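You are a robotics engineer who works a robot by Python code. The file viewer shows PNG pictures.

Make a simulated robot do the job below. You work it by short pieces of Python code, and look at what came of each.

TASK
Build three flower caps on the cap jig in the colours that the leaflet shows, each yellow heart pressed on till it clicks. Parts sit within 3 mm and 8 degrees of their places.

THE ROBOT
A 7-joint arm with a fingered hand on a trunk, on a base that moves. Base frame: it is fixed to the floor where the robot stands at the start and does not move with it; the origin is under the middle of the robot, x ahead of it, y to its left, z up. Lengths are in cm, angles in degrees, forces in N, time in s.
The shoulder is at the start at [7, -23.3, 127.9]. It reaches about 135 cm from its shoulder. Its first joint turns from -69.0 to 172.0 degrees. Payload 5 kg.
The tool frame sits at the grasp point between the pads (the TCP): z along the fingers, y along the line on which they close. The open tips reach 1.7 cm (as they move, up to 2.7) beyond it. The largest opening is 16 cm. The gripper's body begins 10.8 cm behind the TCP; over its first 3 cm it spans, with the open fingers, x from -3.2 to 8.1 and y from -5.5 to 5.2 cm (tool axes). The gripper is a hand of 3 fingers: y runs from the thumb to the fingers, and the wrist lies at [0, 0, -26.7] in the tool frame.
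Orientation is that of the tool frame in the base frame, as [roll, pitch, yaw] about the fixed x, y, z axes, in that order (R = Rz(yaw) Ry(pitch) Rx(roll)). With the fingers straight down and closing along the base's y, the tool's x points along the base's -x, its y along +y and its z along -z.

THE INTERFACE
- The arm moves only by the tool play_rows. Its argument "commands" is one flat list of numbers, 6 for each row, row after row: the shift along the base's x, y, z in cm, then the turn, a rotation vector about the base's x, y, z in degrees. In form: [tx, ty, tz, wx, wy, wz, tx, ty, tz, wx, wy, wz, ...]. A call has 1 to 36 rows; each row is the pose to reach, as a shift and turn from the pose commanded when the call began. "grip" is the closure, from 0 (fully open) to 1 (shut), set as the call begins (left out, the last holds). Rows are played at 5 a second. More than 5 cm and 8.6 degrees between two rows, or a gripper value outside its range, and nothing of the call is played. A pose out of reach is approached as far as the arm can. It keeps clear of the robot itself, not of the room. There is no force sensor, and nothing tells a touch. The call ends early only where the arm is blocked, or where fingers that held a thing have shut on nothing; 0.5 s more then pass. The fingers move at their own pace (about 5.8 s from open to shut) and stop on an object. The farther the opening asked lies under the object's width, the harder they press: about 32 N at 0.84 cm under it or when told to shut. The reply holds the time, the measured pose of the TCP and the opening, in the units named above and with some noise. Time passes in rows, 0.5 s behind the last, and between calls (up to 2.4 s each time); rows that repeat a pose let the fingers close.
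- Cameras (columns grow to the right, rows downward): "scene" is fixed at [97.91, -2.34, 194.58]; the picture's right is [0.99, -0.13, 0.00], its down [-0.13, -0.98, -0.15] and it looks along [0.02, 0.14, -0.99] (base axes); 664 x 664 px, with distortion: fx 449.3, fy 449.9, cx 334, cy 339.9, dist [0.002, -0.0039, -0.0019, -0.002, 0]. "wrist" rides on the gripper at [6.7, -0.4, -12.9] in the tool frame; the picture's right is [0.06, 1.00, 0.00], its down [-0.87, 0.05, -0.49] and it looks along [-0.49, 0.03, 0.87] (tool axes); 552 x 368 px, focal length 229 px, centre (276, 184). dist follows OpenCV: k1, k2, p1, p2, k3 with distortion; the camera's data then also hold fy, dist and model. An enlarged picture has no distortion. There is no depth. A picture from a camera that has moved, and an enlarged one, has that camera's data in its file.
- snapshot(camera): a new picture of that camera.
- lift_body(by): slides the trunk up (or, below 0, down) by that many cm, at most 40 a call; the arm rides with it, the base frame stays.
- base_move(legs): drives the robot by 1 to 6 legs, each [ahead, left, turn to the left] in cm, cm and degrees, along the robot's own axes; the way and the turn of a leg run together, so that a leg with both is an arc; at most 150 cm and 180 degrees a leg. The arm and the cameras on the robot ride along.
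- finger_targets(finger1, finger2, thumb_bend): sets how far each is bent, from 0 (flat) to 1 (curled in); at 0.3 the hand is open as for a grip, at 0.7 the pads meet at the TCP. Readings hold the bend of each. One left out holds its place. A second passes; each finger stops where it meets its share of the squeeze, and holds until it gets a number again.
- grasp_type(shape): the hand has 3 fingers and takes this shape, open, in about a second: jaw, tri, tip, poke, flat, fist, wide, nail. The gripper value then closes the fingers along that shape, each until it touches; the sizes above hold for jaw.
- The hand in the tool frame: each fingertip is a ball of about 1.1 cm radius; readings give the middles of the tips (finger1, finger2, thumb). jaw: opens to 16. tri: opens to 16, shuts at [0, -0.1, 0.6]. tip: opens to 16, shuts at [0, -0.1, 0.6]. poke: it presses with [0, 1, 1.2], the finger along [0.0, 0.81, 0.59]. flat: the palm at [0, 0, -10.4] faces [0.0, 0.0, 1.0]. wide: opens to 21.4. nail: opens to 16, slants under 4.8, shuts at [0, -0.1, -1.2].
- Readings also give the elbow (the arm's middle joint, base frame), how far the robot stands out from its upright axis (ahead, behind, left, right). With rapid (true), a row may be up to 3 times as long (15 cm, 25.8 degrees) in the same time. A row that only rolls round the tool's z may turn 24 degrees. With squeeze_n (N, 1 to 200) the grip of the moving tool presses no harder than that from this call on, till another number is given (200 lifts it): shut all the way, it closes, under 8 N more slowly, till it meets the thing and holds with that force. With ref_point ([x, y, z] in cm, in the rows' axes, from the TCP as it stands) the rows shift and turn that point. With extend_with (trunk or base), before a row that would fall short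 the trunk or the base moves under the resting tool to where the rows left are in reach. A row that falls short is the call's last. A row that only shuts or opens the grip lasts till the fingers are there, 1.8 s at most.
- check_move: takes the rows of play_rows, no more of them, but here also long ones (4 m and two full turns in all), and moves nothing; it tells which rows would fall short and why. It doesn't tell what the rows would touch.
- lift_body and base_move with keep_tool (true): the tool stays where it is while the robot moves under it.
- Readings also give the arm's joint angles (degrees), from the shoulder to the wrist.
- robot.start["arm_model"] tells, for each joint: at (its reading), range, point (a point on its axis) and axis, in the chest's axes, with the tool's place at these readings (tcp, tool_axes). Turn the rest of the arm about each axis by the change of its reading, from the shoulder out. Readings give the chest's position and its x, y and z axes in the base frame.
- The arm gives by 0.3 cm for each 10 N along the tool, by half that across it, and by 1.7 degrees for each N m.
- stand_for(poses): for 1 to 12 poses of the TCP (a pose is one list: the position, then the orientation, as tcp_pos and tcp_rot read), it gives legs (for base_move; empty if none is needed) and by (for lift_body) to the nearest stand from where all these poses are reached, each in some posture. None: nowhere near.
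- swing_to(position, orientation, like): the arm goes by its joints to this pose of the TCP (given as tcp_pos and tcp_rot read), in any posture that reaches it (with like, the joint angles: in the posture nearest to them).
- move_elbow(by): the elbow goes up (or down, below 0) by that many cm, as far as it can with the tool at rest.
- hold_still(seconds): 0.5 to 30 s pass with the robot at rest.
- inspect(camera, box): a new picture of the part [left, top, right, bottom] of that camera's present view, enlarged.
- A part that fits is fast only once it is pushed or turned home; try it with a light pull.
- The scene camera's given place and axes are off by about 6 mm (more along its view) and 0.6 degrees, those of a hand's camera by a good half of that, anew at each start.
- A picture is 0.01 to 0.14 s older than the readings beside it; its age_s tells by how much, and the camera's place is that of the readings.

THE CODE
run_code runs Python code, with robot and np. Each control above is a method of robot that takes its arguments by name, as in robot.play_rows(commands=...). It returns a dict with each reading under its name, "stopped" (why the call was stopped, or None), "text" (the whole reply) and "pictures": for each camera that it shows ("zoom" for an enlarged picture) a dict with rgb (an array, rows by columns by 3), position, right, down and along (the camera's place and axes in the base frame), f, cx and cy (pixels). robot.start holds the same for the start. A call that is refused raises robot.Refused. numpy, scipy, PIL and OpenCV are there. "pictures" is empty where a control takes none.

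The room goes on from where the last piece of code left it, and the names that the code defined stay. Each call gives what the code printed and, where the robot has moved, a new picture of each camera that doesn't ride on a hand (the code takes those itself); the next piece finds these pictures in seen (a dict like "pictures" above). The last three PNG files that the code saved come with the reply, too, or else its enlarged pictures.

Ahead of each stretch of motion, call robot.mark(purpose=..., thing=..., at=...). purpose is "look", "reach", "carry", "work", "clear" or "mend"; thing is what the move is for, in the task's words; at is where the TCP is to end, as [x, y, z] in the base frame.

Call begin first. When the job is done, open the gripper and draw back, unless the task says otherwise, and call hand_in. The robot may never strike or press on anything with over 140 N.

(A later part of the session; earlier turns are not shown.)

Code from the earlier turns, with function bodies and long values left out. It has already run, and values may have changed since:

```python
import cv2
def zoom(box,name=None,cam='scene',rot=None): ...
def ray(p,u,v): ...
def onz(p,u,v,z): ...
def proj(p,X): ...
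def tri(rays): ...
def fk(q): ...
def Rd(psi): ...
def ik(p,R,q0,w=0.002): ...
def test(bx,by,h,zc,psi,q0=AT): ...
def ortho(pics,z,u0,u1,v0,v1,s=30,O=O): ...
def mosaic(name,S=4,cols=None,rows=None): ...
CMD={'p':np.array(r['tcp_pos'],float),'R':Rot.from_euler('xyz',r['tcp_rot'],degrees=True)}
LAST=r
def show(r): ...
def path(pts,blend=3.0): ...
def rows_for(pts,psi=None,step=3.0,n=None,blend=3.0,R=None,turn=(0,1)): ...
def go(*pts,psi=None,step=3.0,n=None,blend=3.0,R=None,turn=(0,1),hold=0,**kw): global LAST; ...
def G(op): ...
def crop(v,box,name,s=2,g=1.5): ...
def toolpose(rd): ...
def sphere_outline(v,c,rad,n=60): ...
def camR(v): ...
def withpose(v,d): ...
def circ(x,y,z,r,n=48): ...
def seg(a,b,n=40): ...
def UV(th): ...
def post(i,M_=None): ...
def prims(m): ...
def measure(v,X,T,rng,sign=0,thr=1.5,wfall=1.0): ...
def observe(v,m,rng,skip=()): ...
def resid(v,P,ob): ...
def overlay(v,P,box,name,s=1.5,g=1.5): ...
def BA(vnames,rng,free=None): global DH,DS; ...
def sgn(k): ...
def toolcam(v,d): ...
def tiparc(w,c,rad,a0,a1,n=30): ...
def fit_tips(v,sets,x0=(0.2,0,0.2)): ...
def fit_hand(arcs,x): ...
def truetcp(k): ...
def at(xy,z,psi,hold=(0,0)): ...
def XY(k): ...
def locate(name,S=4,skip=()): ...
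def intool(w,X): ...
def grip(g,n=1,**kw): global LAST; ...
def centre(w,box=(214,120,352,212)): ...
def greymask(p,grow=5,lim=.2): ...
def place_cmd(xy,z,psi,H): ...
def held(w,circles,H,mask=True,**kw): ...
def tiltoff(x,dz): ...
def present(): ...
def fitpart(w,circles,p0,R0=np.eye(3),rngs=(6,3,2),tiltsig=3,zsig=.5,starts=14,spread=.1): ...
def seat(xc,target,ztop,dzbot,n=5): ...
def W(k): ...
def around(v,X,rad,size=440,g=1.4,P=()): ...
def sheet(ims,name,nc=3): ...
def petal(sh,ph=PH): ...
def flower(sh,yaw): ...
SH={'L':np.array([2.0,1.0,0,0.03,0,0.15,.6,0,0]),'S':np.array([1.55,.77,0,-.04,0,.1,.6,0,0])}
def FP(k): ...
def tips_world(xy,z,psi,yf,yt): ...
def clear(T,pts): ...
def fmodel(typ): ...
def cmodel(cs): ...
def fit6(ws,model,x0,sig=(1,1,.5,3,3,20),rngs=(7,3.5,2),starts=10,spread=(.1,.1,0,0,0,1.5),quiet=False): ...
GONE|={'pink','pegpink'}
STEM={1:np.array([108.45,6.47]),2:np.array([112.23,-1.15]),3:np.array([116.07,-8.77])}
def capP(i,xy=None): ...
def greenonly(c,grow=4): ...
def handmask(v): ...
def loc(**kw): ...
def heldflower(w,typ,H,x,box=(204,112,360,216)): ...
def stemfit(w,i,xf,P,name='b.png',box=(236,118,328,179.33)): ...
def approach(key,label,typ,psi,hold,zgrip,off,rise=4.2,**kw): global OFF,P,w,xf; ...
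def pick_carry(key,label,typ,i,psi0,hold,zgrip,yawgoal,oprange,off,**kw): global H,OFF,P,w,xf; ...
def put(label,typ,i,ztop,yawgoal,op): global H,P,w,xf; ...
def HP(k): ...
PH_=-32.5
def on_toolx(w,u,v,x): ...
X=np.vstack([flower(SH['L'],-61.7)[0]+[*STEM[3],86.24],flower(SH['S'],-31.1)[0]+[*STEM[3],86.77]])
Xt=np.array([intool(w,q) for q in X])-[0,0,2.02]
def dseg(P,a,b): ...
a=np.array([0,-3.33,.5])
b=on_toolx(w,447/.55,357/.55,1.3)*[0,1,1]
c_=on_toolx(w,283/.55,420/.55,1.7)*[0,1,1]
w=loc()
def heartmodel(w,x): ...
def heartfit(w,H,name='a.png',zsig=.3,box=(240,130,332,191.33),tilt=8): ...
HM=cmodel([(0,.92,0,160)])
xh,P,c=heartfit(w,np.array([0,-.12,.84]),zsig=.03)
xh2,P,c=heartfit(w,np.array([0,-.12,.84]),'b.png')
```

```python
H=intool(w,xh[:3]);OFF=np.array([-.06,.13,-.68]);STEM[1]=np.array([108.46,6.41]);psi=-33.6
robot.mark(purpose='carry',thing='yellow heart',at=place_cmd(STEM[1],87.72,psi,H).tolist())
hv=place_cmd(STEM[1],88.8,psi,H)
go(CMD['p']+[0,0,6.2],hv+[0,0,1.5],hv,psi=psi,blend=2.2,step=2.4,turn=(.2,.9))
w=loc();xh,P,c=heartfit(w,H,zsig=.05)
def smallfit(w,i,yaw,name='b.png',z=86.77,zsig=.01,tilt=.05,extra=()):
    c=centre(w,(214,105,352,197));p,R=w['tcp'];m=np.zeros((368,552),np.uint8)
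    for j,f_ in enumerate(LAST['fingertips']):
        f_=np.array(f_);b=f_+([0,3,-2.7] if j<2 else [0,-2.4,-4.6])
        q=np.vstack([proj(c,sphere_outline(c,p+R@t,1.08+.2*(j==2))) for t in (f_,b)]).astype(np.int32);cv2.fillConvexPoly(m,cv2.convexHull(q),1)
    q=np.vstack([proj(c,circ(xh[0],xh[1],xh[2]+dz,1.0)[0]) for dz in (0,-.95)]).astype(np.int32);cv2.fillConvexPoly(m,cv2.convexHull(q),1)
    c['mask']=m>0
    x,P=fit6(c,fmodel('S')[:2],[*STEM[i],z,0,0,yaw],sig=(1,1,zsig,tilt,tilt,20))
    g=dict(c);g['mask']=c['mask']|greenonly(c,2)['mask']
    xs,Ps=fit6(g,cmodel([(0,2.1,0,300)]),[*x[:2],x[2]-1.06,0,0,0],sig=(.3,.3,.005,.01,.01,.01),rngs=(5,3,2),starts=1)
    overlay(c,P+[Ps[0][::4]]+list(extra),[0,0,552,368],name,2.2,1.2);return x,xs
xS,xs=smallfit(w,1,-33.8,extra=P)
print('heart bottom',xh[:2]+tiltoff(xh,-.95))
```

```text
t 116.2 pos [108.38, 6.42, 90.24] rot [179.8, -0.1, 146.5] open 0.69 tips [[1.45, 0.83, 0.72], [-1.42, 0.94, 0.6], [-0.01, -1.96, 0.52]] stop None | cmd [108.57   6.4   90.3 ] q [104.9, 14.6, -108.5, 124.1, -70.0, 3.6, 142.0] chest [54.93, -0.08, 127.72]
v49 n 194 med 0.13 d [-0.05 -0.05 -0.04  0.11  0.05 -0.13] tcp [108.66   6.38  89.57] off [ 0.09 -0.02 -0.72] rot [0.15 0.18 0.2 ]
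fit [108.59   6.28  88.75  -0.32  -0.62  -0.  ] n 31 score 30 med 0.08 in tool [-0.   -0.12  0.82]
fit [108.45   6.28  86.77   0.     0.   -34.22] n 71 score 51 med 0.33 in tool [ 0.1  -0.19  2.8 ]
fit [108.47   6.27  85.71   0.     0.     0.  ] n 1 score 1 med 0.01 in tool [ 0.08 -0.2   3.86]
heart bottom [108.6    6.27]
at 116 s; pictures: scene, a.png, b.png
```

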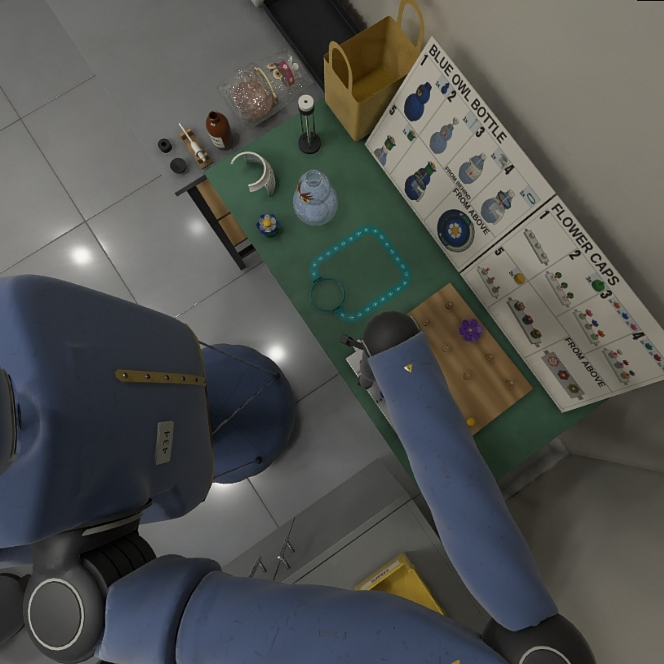

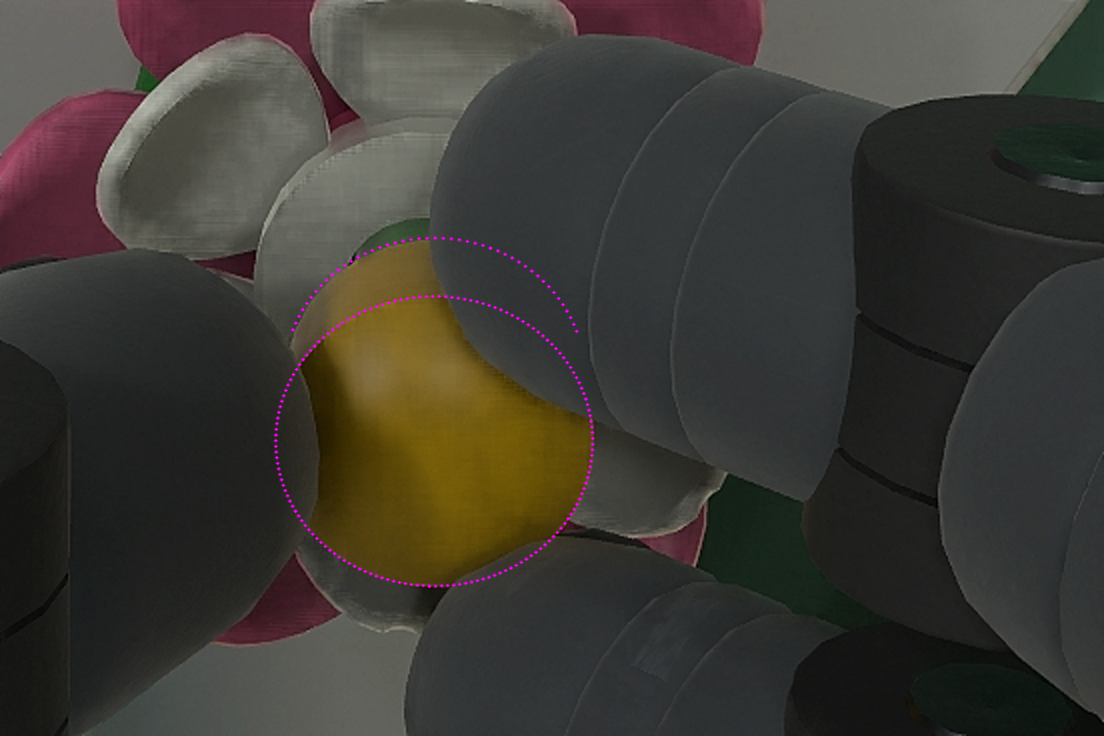

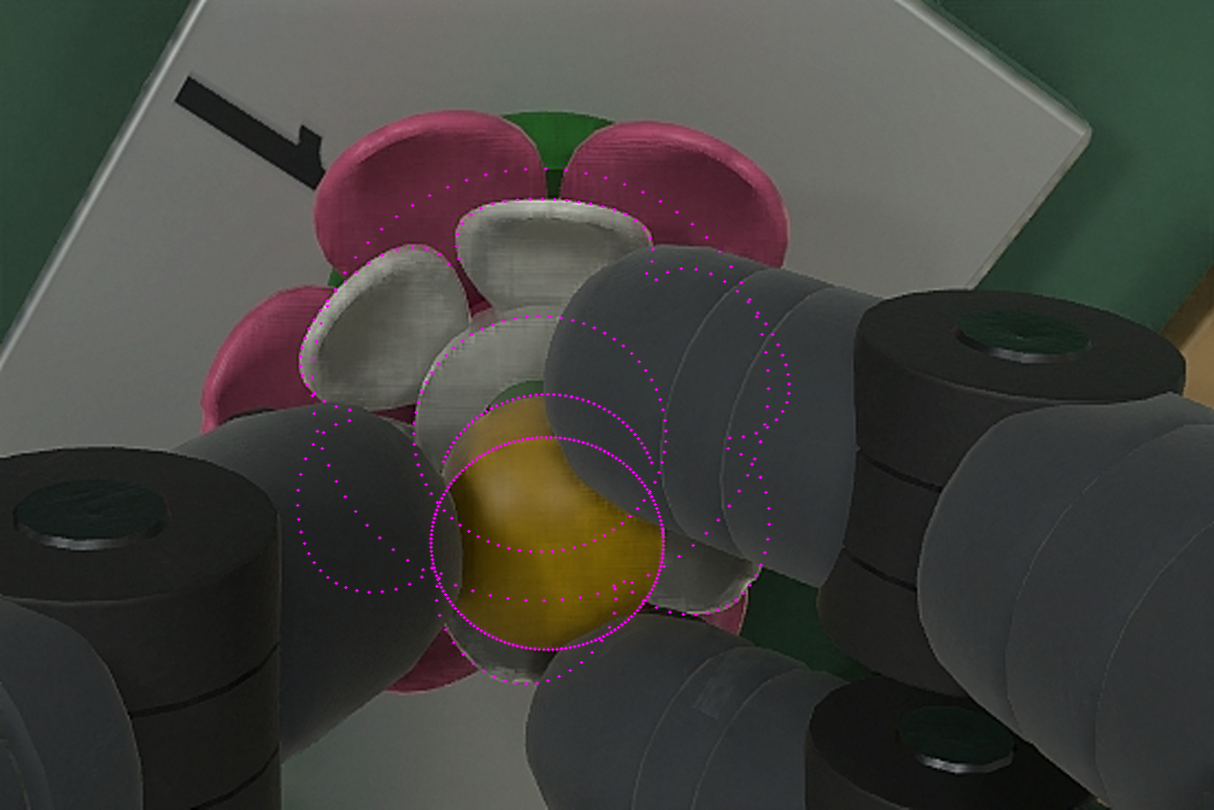

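```python
H=intool(w,xh[:3])
def seton(xh,target,zrim):
    e=np.r_[xh[:2]+tiltoff(xh,-.95)-np.array(target)[:2],0];p0=CMD['p'].copy();assert np.linalg.norm(e)<.4
    return go(p0-e+[0,0,-.12],p0-e+[0,0,zrim-xh[2]],n=4,blend=.1)
seton(xh,[108.46,6.31],87.98)
w=loc();xh,P,c=heartfit(w,H,zsig=.2)
xS,xs=smallfit(w,1,-33.8,extra=P)
```

```text
t 117.2 pos [108.28, 6.54, 89.4] rot [179.8, -0.1, 146.5] open 0.72 tips [[1.45, 0.83, 0.72], [-1.42, 0.94, 0.6], [-0.01, -1.96, 0.52]] stop None | cmd [108.43   6.43  89.52] q [104.2, 14.3, -108.8, 124.0, -69.9, 2.9, 142.1] chest [54.94, -0.07, 127.72]
v50 n 190 med 0.19 d [-0.07 -0.05  0.03  0.12  0.   -0.04] tcp [108.48   6.49  88.79] off [ 0.06  0.06 -0.74] rot [0.14 0.34 0.21]
fit [108.42   6.39  87.96  -0.54  -0.57  -0.  ] n 29 score 28 med 0.09 in tool [-0.01 -0.12  0.83]
fit [108.48   6.35  86.77   0.     0.   -33.65] n 53 score 36 med 0.23 in tool [-0.09 -0.12  2.02]
fit [108.5    6.33  85.71   0.     0.    -0.  ] n 1 score 1 med 0.00 in tool [-0.12 -0.12  3.08]
at 117 s; pictures: scene, a.png, b.png
```

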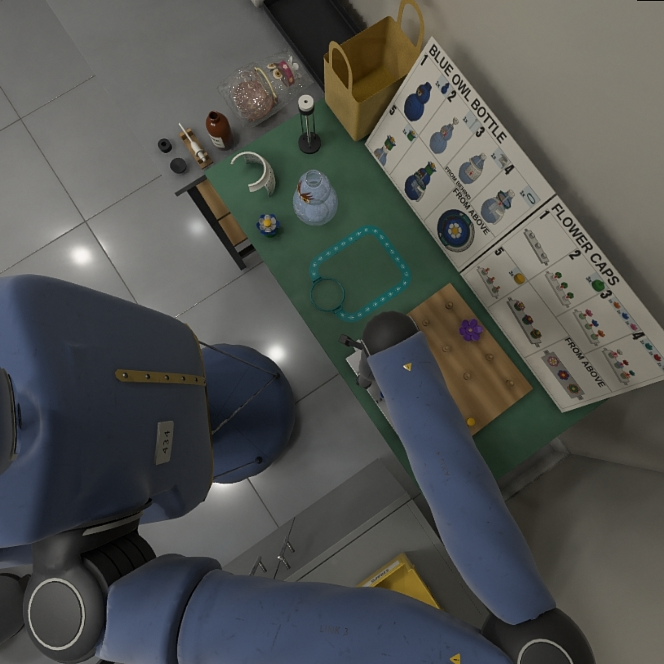

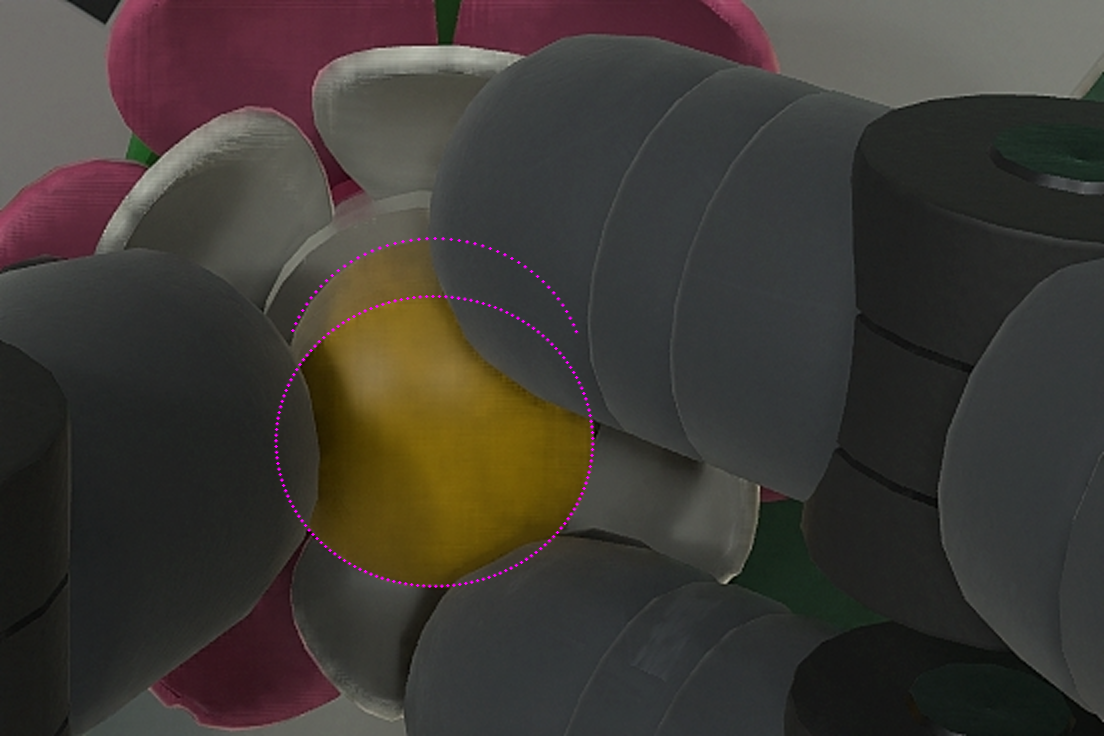

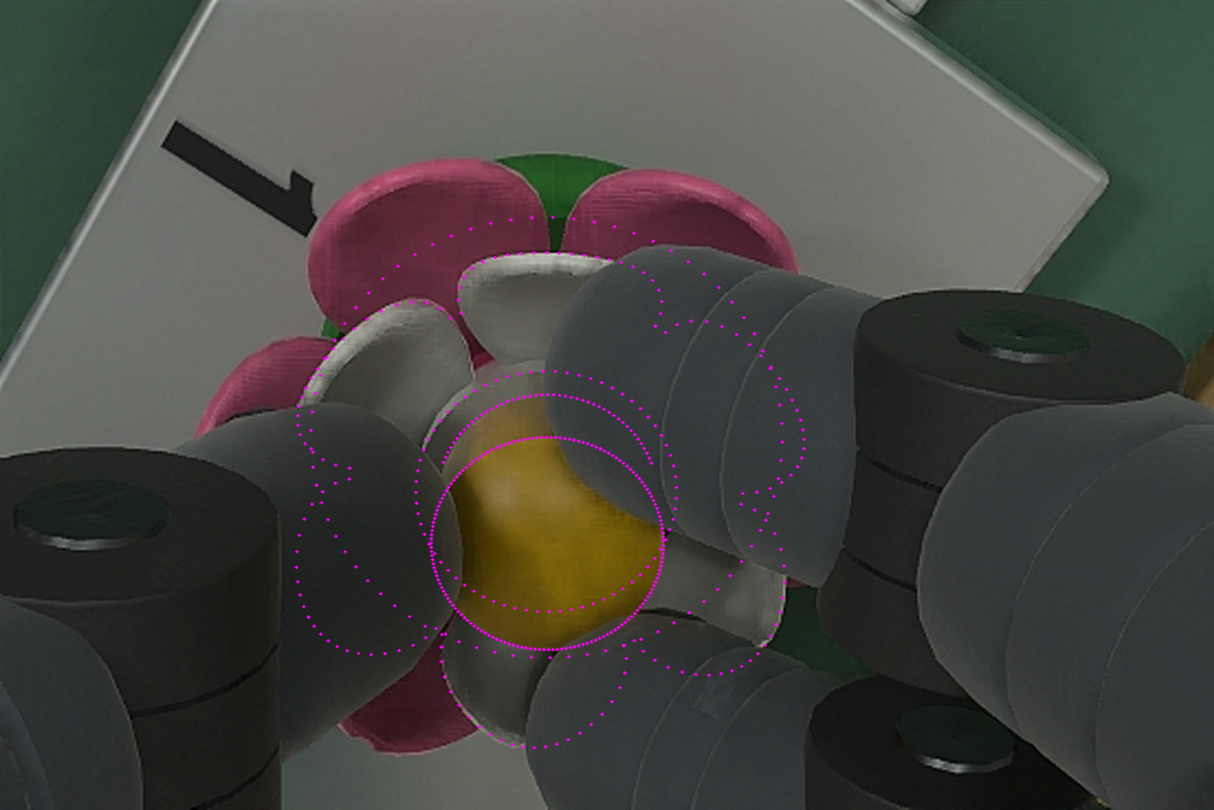

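```python
P0=CMD['p'].copy()
robot.mark(purpose='work',thing='yellow heart',at=(P0+[0,0,-1.0]).tolist())
go(P0+[.03,-.02,-1.0],n=5,hold=1,grip=1,squeeze_n=15)
w=loc();xh,P,c=heartfit(w,H,zsig=.3)
xS,xs=smallfit(w,1,-33.8,extra=P,zsig=.2,tilt=3)
```

```text
t 118.5 pos [108.33, 6.68, 89.38] rot [179.6, -0.4, 146.6] open 0.73 tips [[1.63, 0.37, 0.44], [-1.49, 0.83, 0.61], [-0.01, -2.06, 0.5]] stop None | cmd [108.46   6.41  88.52] q [103.9, 14.6, -108.8, 123.8, -69.6, 2.7, 141.7] chest [54.86, 0.11, 127.91]
v51 n 179 med 0.17 d [ 0.05  0.02  0.12  0.07 -0.   -0.06] tcp [108.54   6.62  88.65] off [0.09 0.21 0.12] rot [0.56 0.37 0.23]
fit [108.61   6.66  87.91  -7.36  -3.83   0.  ] n 36 score 20 med 0.42 in tool [-0.04  0.06  0.73]
fit [108.38   6.39  86.91  -1.34  -0.86 -33.21] n 46 score 34 med 0.23 in tool [-0.01 -0.29  1.73]
fit [108.44   6.35  85.85   0.     0.     0.  ] n 1 score 1 med 0.02 in tool [-0.1  -0.3   2.79]
at 119 s; pictures: scene, a.png, b.png
```

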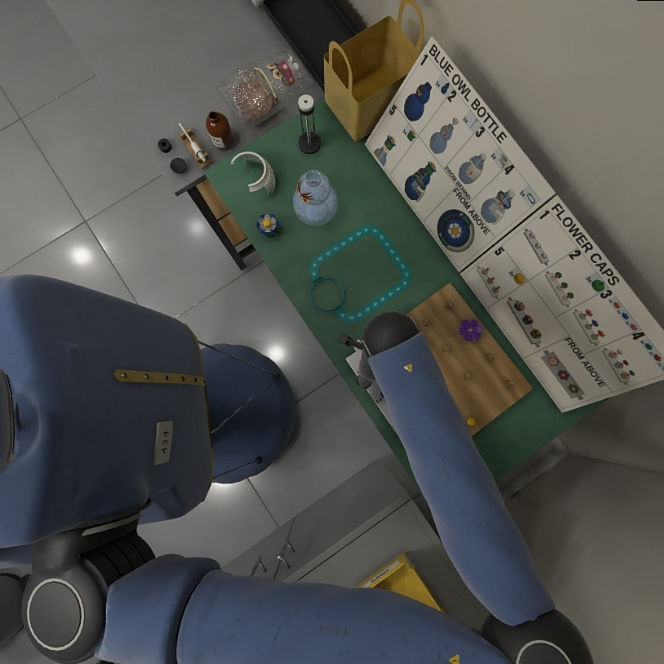

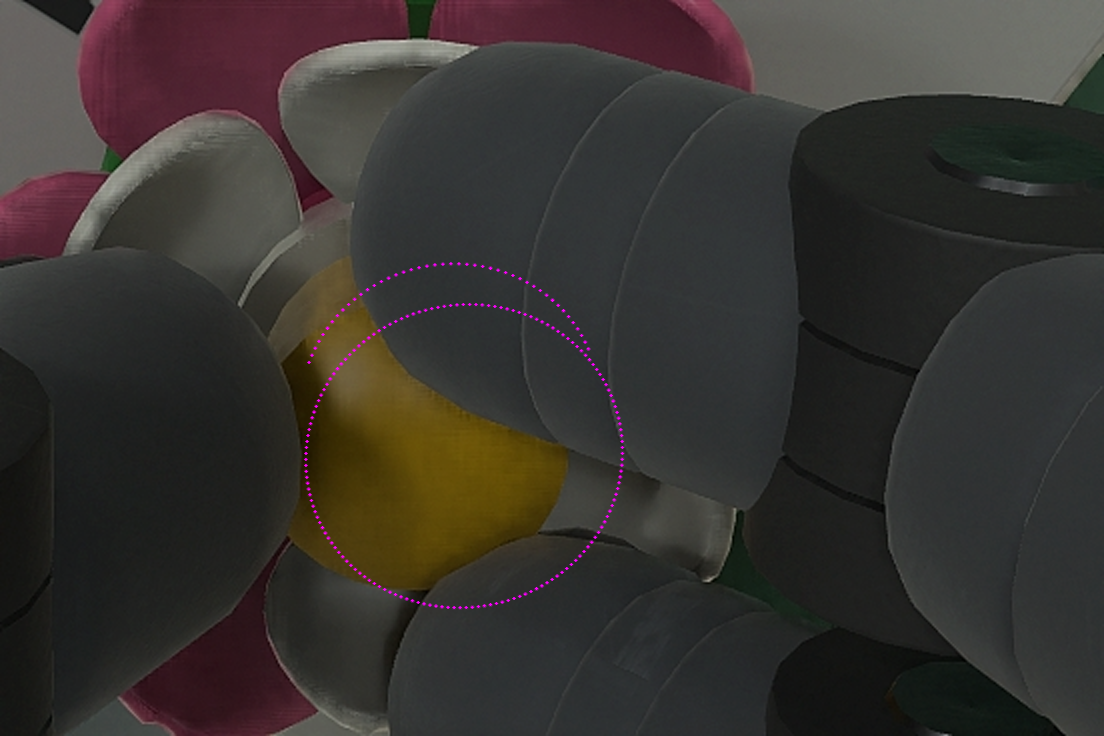

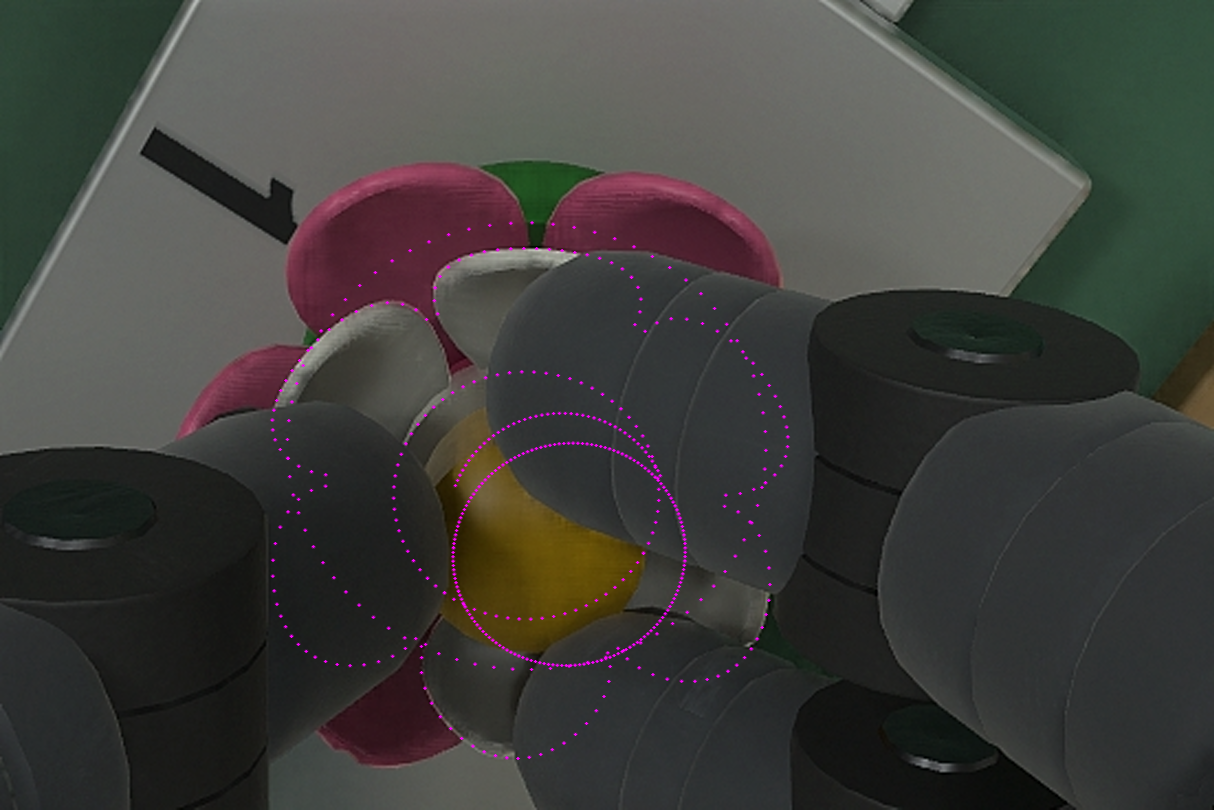

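```python
def heartfit(w,H,name='a.png',zsig=.3,box=(240,130,332,191.33),tilt=8,rngs=(6,3,2),grow=7):
    c=centre(w,box);p,R=w['tcp'];x0=np.r_[p+R@H,0,0,0]
    m=np.zeros((368,552),np.uint8)
    for i,f_ in enumerate(LAST['fingertips']):
        f_=np.array(f_)*[0,1,0]+[(1.5,-1.5,0)[i],0,(.58,.58,.5)[i]];b=f_+([0,2,-1.6] if i<2 else [0,-1.5,-2.1])
        q=np.vstack([proj(c,sphere_outline(c,p+R@t,(1,1,1.13)[i])) for t in (f_,b)]).astype(np.int32);cv2.fillConvexPoly(m,cv2.convexHull(q),1)
    c['mask']=cv2.dilate(m,np.ones((2*grow+1,)*2,np.uint8))>0
    x,P=fit6(c,heartmodel(w,x0),x0,sig=(1,1,zsig,tilt,tilt,.01),rngs=rngs,starts=20)
    overlay(c,P,[0,0,552,368],name,2,1.5);return x,P,c
xh,P,c=heartfit(w,np.array([0,-.28,.8]),tilt=2)
```

```text
fit [108.45   6.39  87.78  -0.33  -0.28  -0.  ] n 62 score 59 med 0.12 in tool [-0.06 -0.25  0.86]
at 119 s; pictures: a.png
```

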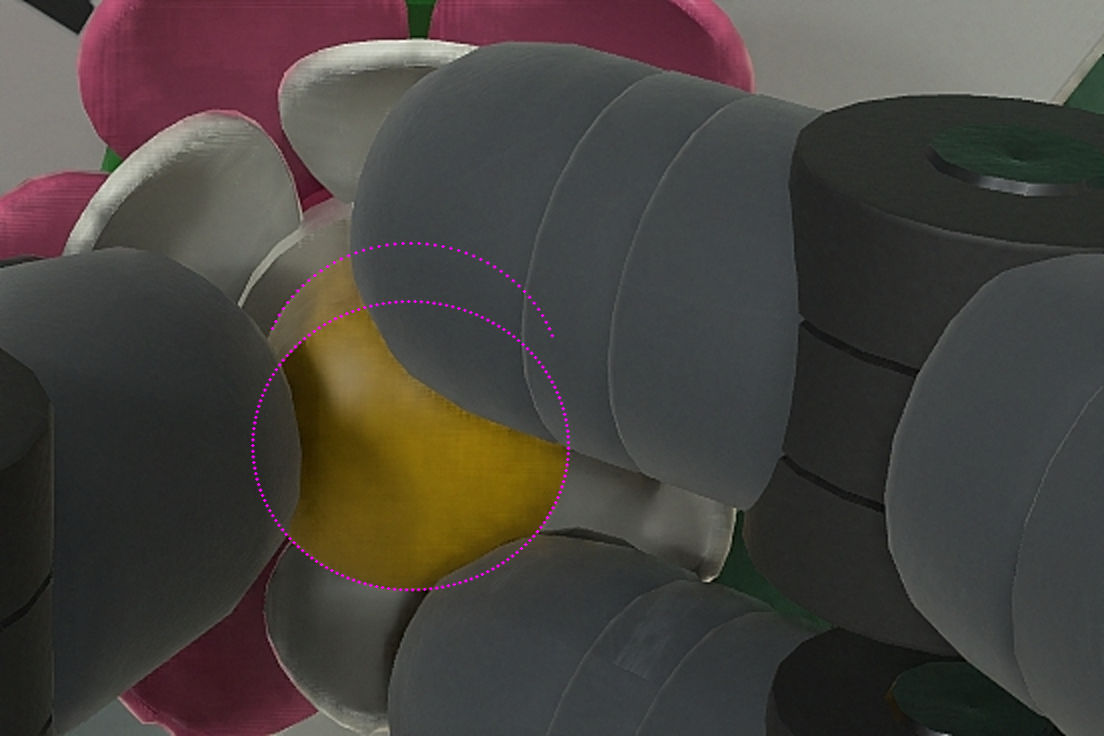

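```python
robot.mark(purpose='work',thing='yellow heart',at=(P0+[0,0,.25]).tolist())
go(P0+[.05,.04,.25],n=4,grip=1,squeeze_n=7)
w=loc();xh,P,c=heartfit(w,np.array([-.03,-.2,.86]),tilt=3)
xS,xs=smallfit(w,1,-33.8,extra=P,z=86.95,zsig=.3,tilt=1)
c=centre(w,(214,105,352,197));overlay(c,capP(1,[108.47,6.35]),[0,0,552,368],'c.png',2.2,1.3)
```

```text
t 119.8 pos [108.31, 6.53, 89.87] rot [180.0, -0.1, 146.6] open 0.47 tips [[1.49, 0.56, 0.46], [-1.49, 0.58, 0.45], [0.01, -1.66, 0.45]] stop None | cmd [108.48   6.47  89.77] q [104.3, 14.4, -108.4, 124.0, -70.2, 3.2, 142.1] chest [54.87, 0.07, 127.84]
v52 n 192 med 0.15 d [-0.02 -0.01  0.03  0.12 -0.    0.01] tcp [108.53   6.52  89.1 ] off [ 0.05  0.04 -0.67] rot [0.12 0.15 0.21]
fit [108.17   6.49  88.59   1.34  -3.39  -0.  ] n 39 score 23 med 0.50 in tool [ 0.28 -0.22  0.51]
fit [108.67   6.59  86.65  -0.33   0.34 -30.94] n 37 score 25 med 0.31 in tool [-0.09  0.14  2.45]
fit [108.72   6.57  85.59   0.     0.     0.  ] n 1 score 1 med 0.01 in tool [-0.14  0.14  3.51]
at 120 s; pictures: scene, a.png, b.png, c.png
```

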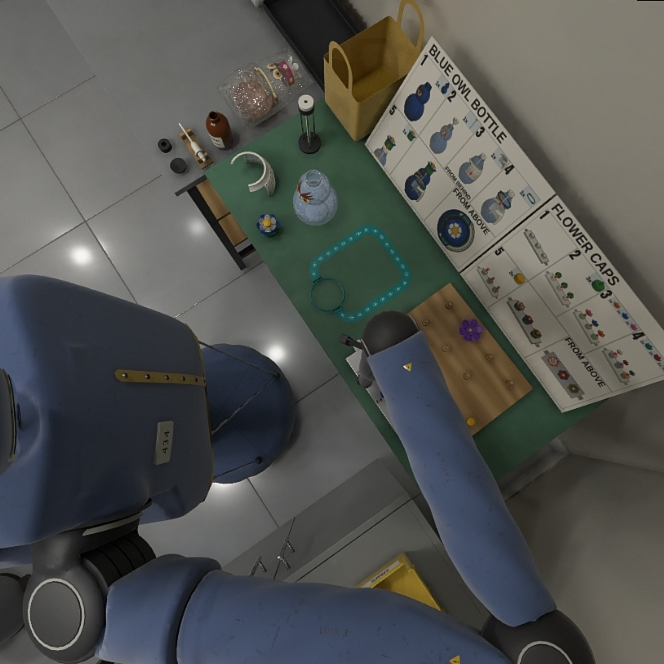

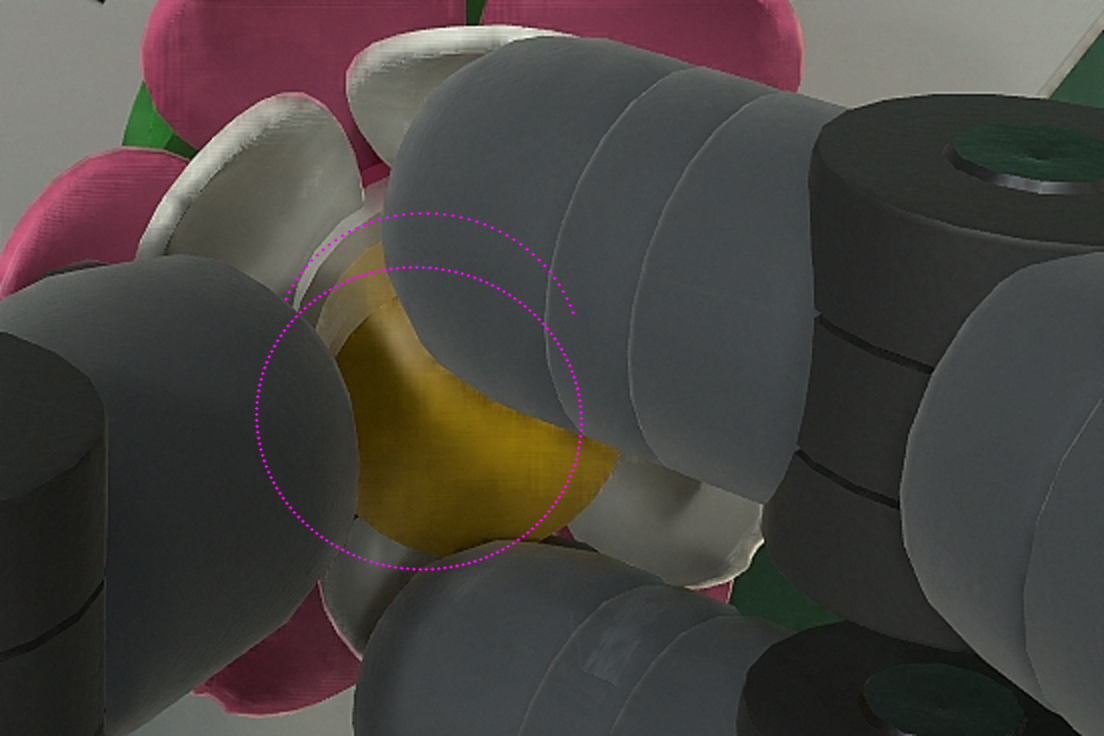

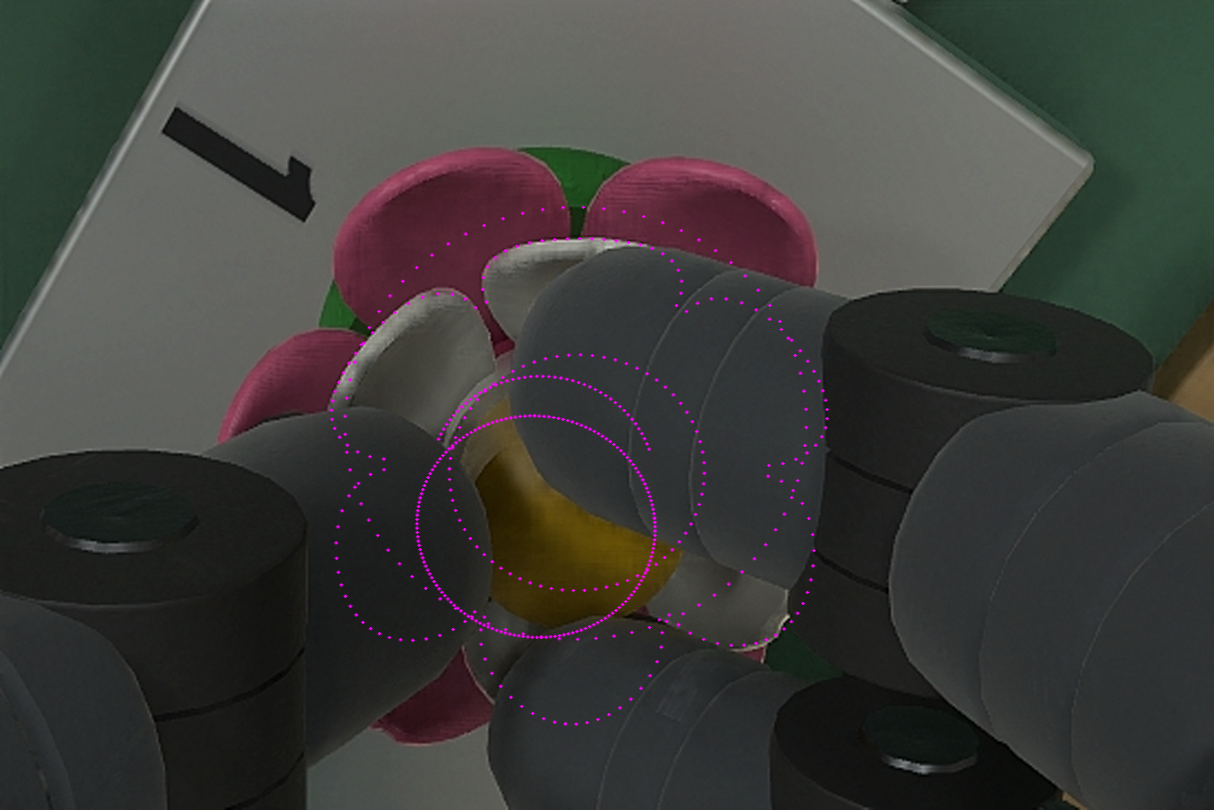

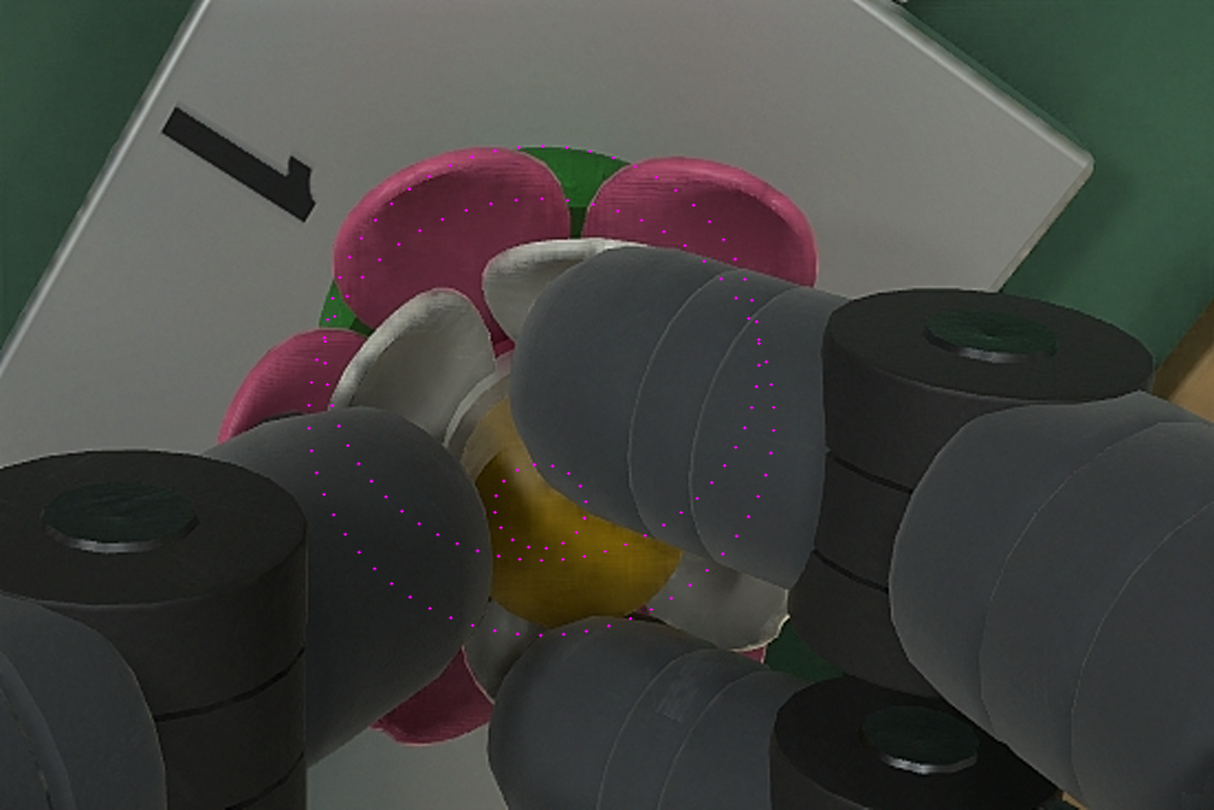

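```python
def fingermask(c,w,grow=4):
    p,R=w['tcp'];m=np.zeros(c['rgb'].shape[:2],np.uint8)
    for i,f_ in enumerate(w['rd']['fingertips']):
        f_=np.array(f_)*[0,1,0]+[(1.5,-1.5,0)[i],0,(.58,.58,.5)[i]];b=f_+([0,4,-3.2] if i<2 else [0,-3,-4.2])
        q=np.vstack([proj(c,sphere_outline(c,p+R@t,(1,1,1.13)[i])) for t in (f_,b)]).astype(np.int32);cv2.fillConvexPoly(m,cv2.convexHull(q),1)
    return cv2.dilate(m,np.ones((2*grow+1,)*2,np.uint8))>0
c=centre(w,(214,105,352,197));c['mask']=fingermask(c,w)
xS,PS_=fit6(c,fmodel('S')[:2],[108.6,6.6,86.9,-3,2,-32],sig=(1,1,.3,6,6,20),starts=30,spread=(.1,.1,.1,2,2,2))
xL,PL_=fit6(c,fmodel('L')[:1],[108.58,6.56,86.4,-3,2,-62],sig=(1,1,.3,6,6,20),starts=30,spread=(.1,.1,.1,2,2,2))
xh,P,c6=heartfit(w,np.array([0,.2,1.2]),tilt=6)
overlay(c,PS_+PL_+P,[0,0,552,368],'b.png',2.4,1.3)
```

```text
fit [108.53   6.68  86.93  -0.82   5.69 -31.33] n 55 score 39 med 0.30 in tool [0.09 0.13 2.16]
fit [108.54   6.47  86.23  -6.03   5.   -64.72] n 64 score 44 med 0.43 in tool [-0.04 -0.03  2.86]
fit [108.61   6.6   87.85  -3.86   2.16  -0.  ] n 42 score 40 med 0.11 in tool [-0.02  0.11  1.25]
at 120 s; pictures: a.png, b.png
```

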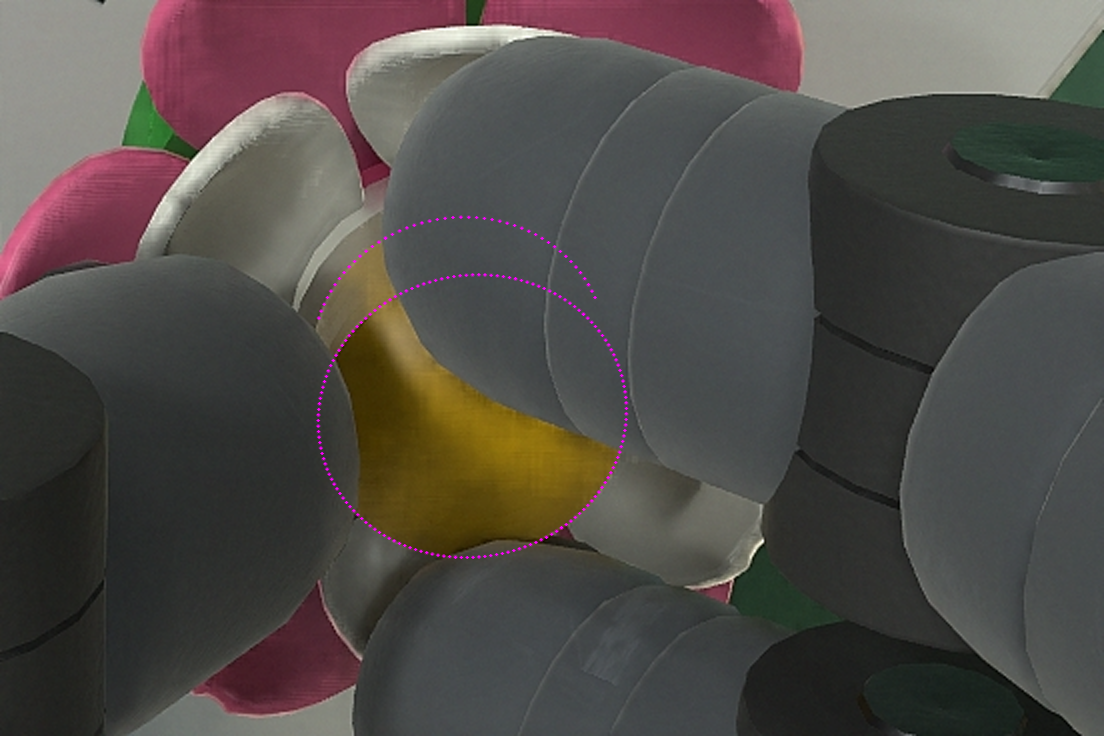

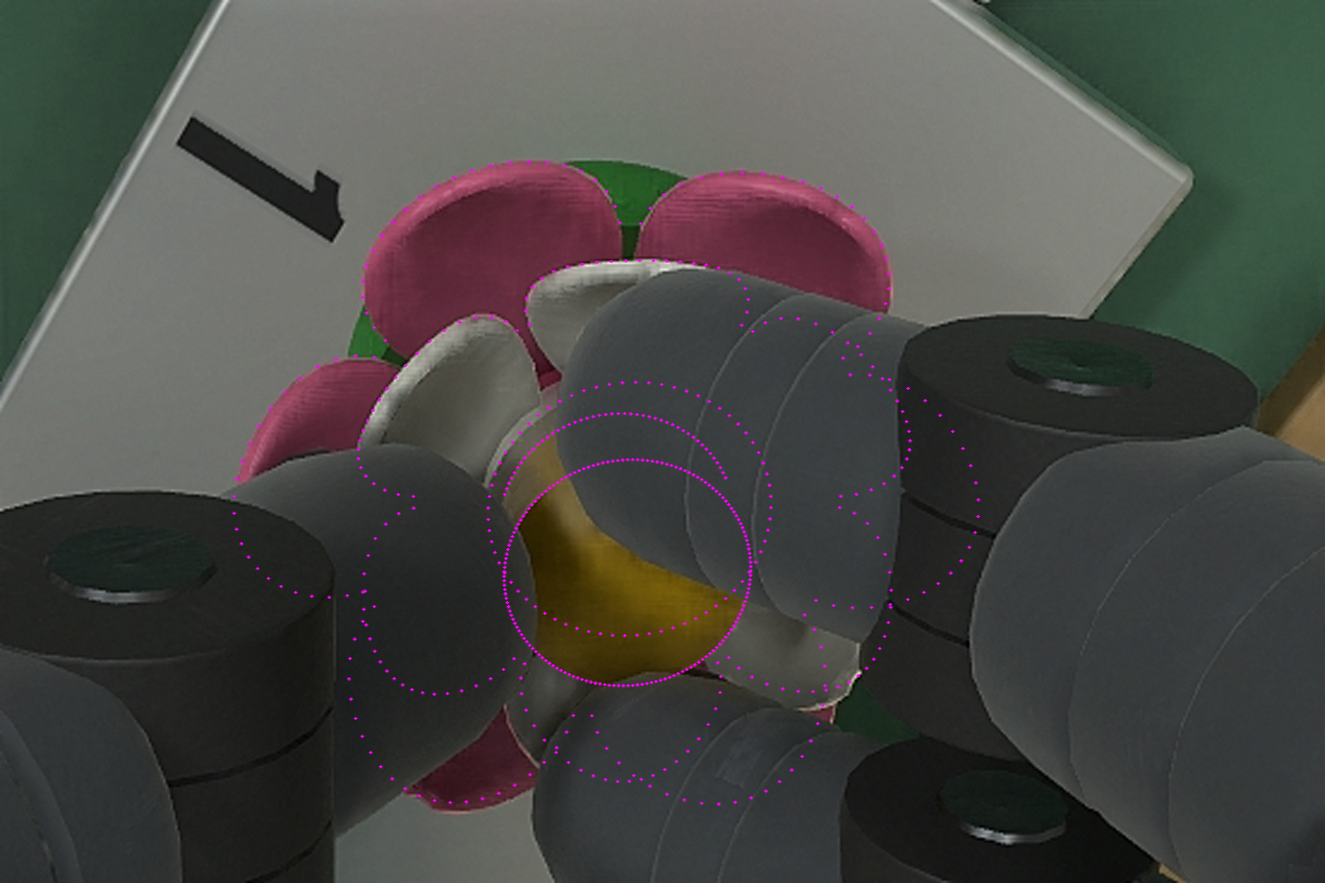

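```python
robot.mark(purpose='clear',thing='yellow heart',at=CMD['p'].tolist())
grip(G(2.4))
def stack(w,i,yS,yL,name='b.png',zh=87.75):
    global xh
    c=centre(w,(214,105,352,197));c['mask']=fingermask(c,w)
    xh,P,c6=heartfit(w,intool(w,[*STEM[i],zh]),tilt=3,box=(238,122,330,183.33),rngs=(10,5,2.5,2))
    for v in (c,c6):
        q=np.vstack([proj(v,circ(xh[0],xh[1],xh[2]+dz,.99)[0]) for dz in (0,-.95)]).astype(np.int32);m=v['mask'].astype(np.uint8);cv2.fillConvexPoly(m,cv2.convexHull(q),1);v['mask']=m>0
    xS,PS_=fit6([c,c6],fmodel('S')[:2],[*xh[:2],86.77,0,0,yS],sig=(1,1,.3,3,3,20),starts=14,spread=(.06,.06,.05,0,0,2))
    xL,PL_=fit6(c,fmodel('L')[:1],[*xh[:2],86.24,0,0,yL],sig=(1,1,.1,3,3,20),starts=14,spread=(.06,.06,.05,0,0,2))
    # heart height if coaxial with the inner ring
    o=w['position'];d=xh[:3]-o;t=((xS[:2]-o[:2])@d[:2])/(d[:2]@d[:2]);print('rim over hub: by size %.2f, by parallax %.2f'%(xh[2]-xS[2],(o+t*d)[2]-xS[2]))
    overlay(c,PS_+PL_+P,[0,0,552,368],name,2.4,1.3);return xh,xS,xL
w=loc();xh,xS,xL=stack(w,1,-33,-63.5)
```

```text
t 120.8 pos [108.32, 6.56, 89.88] rot [180.0, -0.1, 146.6] open 2.28 tips [[1.53, 2.19, 0.6], [-1.45, 2.24, 0.65], [-0.01, -2.43, 0.47]] stop None | cmd [108.48   6.47  89.77] q [104.3, 14.4, -108.4, 124.0, -70.2, 3.2, 142.1] chest [54.89, 0.08, 127.84]
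v53 n 194 med 0.20 d [-0.04 -0.01  0.04  0.12 -0.02  0.  ] tcp [108.55   6.54  89.11] off [ 0.07  0.07 -0.67] rot [0.14 0.15 0.22]
fit [108.51   6.38  87.73   0.23   0.2    0.  ] n 207 score 197 med 0.12 in tool [-0.07 -0.15  1.38]
fit [108.48   6.4   86.82   0.12   0.46 -34.9 ] n 259 score 187 med 0.29 in tool [-0.03 -0.16  2.28]
fit [108.5    6.38  86.2    0.96  -0.39 -64.67] n 87 score 54 med 0.51 in tool [-0.06 -0.16  2.91]
rim over hub: by size 0.90, by parallax 0.98
at 121 s; pictures: scene, a.png, b.png
```

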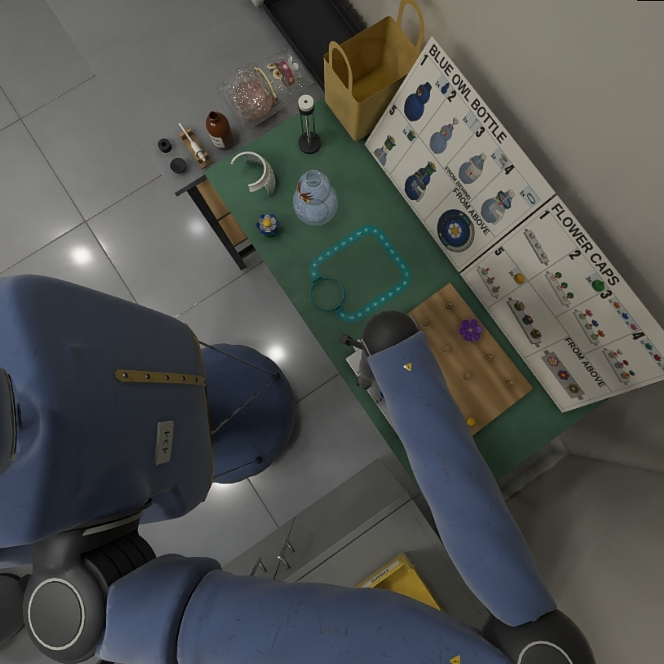

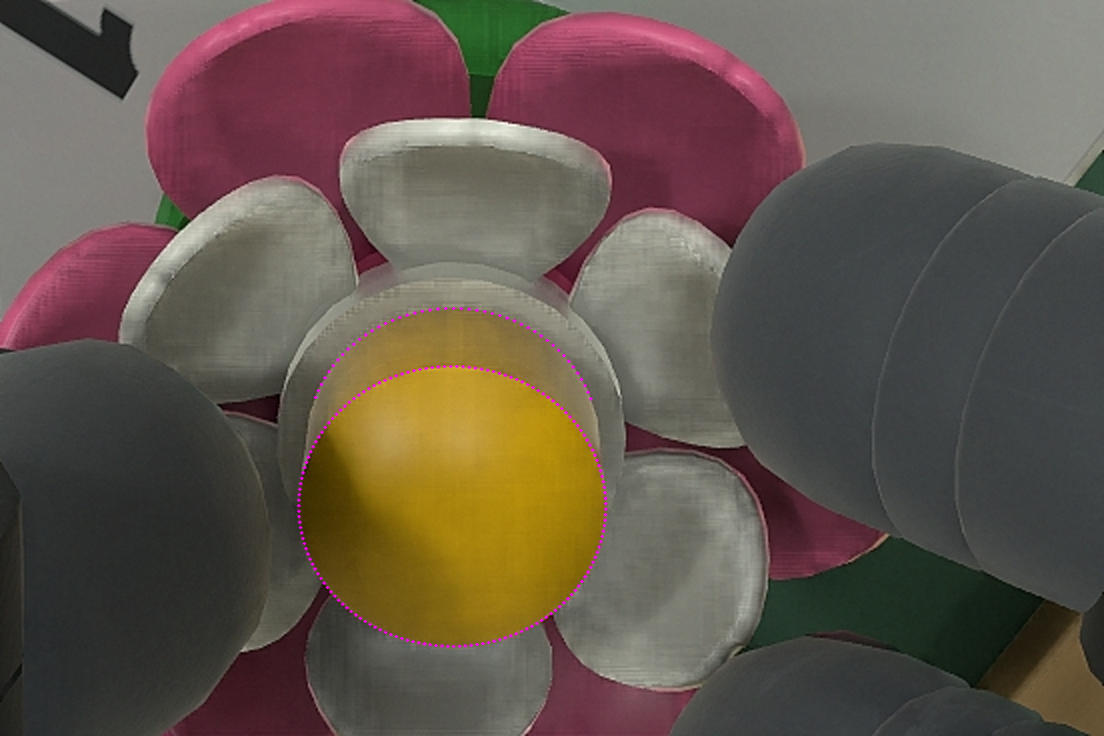

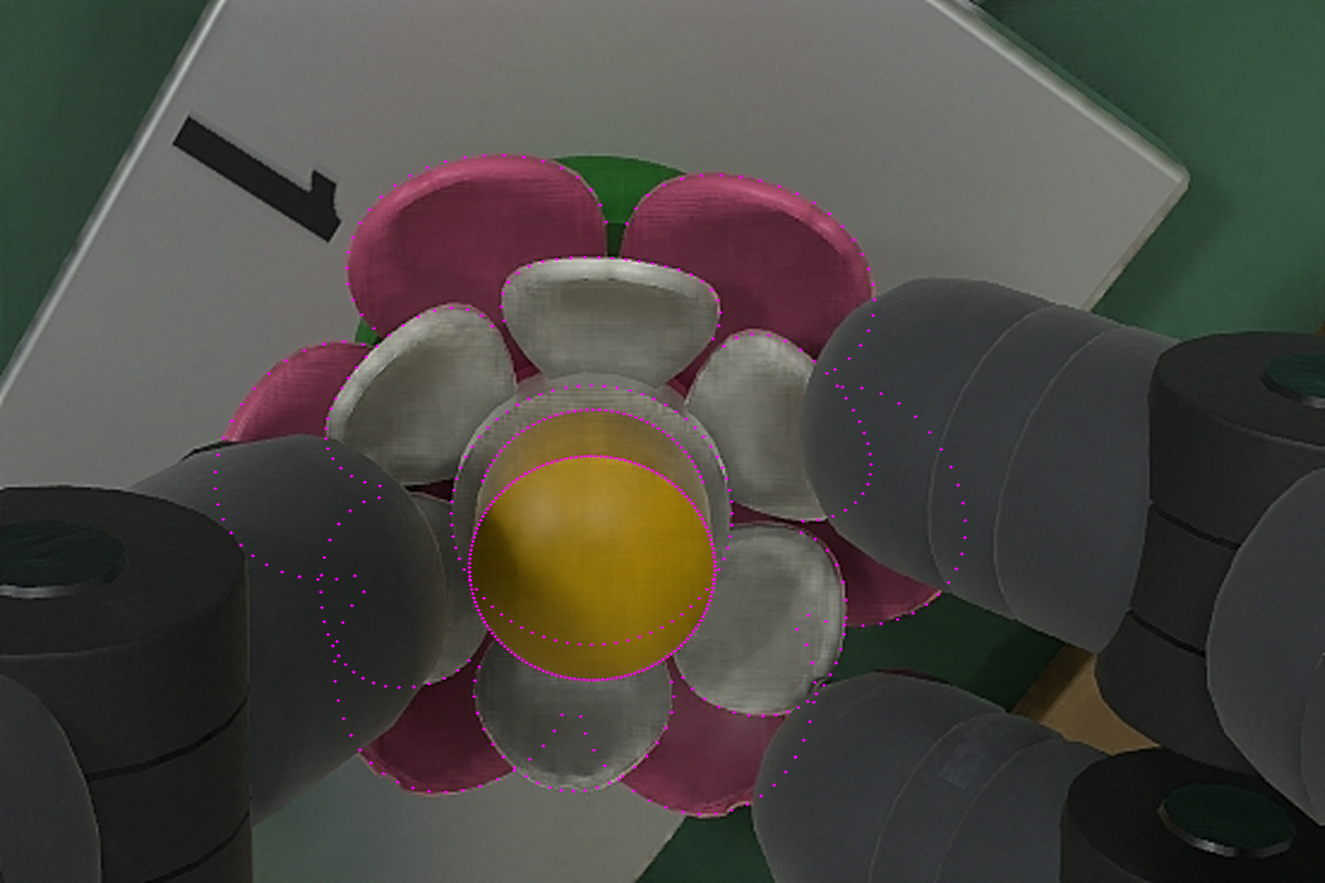

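```python
def thumbpress(xh,over=1.0,zrim=87.72):
    global w
    off=w['tcp'][0]-CMD['p'];R=w['tcp'][1];ty=LAST['fingertips'][2][1]
    c=np.array([xh[0],xh[1],zrim+.25])-R@np.array([0,ty+.08,1.67])-off
    robot.mark(purpose='work',thing='yellow heart',at=(c+[0,0,-over]).tolist())
    top=c[2]+(xh[2]-zrim)+.6
    go([*CMD['p'][:2],top],[c[0],c[1],top],c+[0,0,-over],n=10,blend=.6,hold=1,squeeze_n=60)
    w=loc();print('contact cmd',c,'thumb',w['tcp'][0]+w['tcp'][1]@np.array(LAST['fingertips'][2]))
    cc=centre(w,(184,105,322,197));overlay(cc,[circ(xh[0],xh[1],zrim,.92)[0]],[0,0,552,368],'c.png',2,1.3)
    return c
STEM[1]=xh[:2].copy()
pc=thumbpress(xh)
```

```text
t 123.3 pos [109.57, 8.27, 90.48] rot [-178.9, 0.1, 146.6] open 2.63 tips [[1.49, 2.28, 0.64], [-1.45, 2.24, 0.65], [-0.04, -2.4, 0.41]] stop None | cmd [109.74   8.27  89.31] q [104.7, 12.1, -108.4, 120.4, -70.7, 5.7, 140.9] chest [54.73, -0.04, 127.91]
v54 n 179 med 0.32 d [ 0.07 -0.07 -0.03  0.06 -0.01  0.13] tcp [109.67   8.45  89.65] off [-0.07  0.18  0.35] rot [-1.04  0.8   0.01]
contact cmd [109.74   8.27  90.31] thumb [108.37   6.42  89.3 ]
at 123 s; pictures: scene, c.png
```

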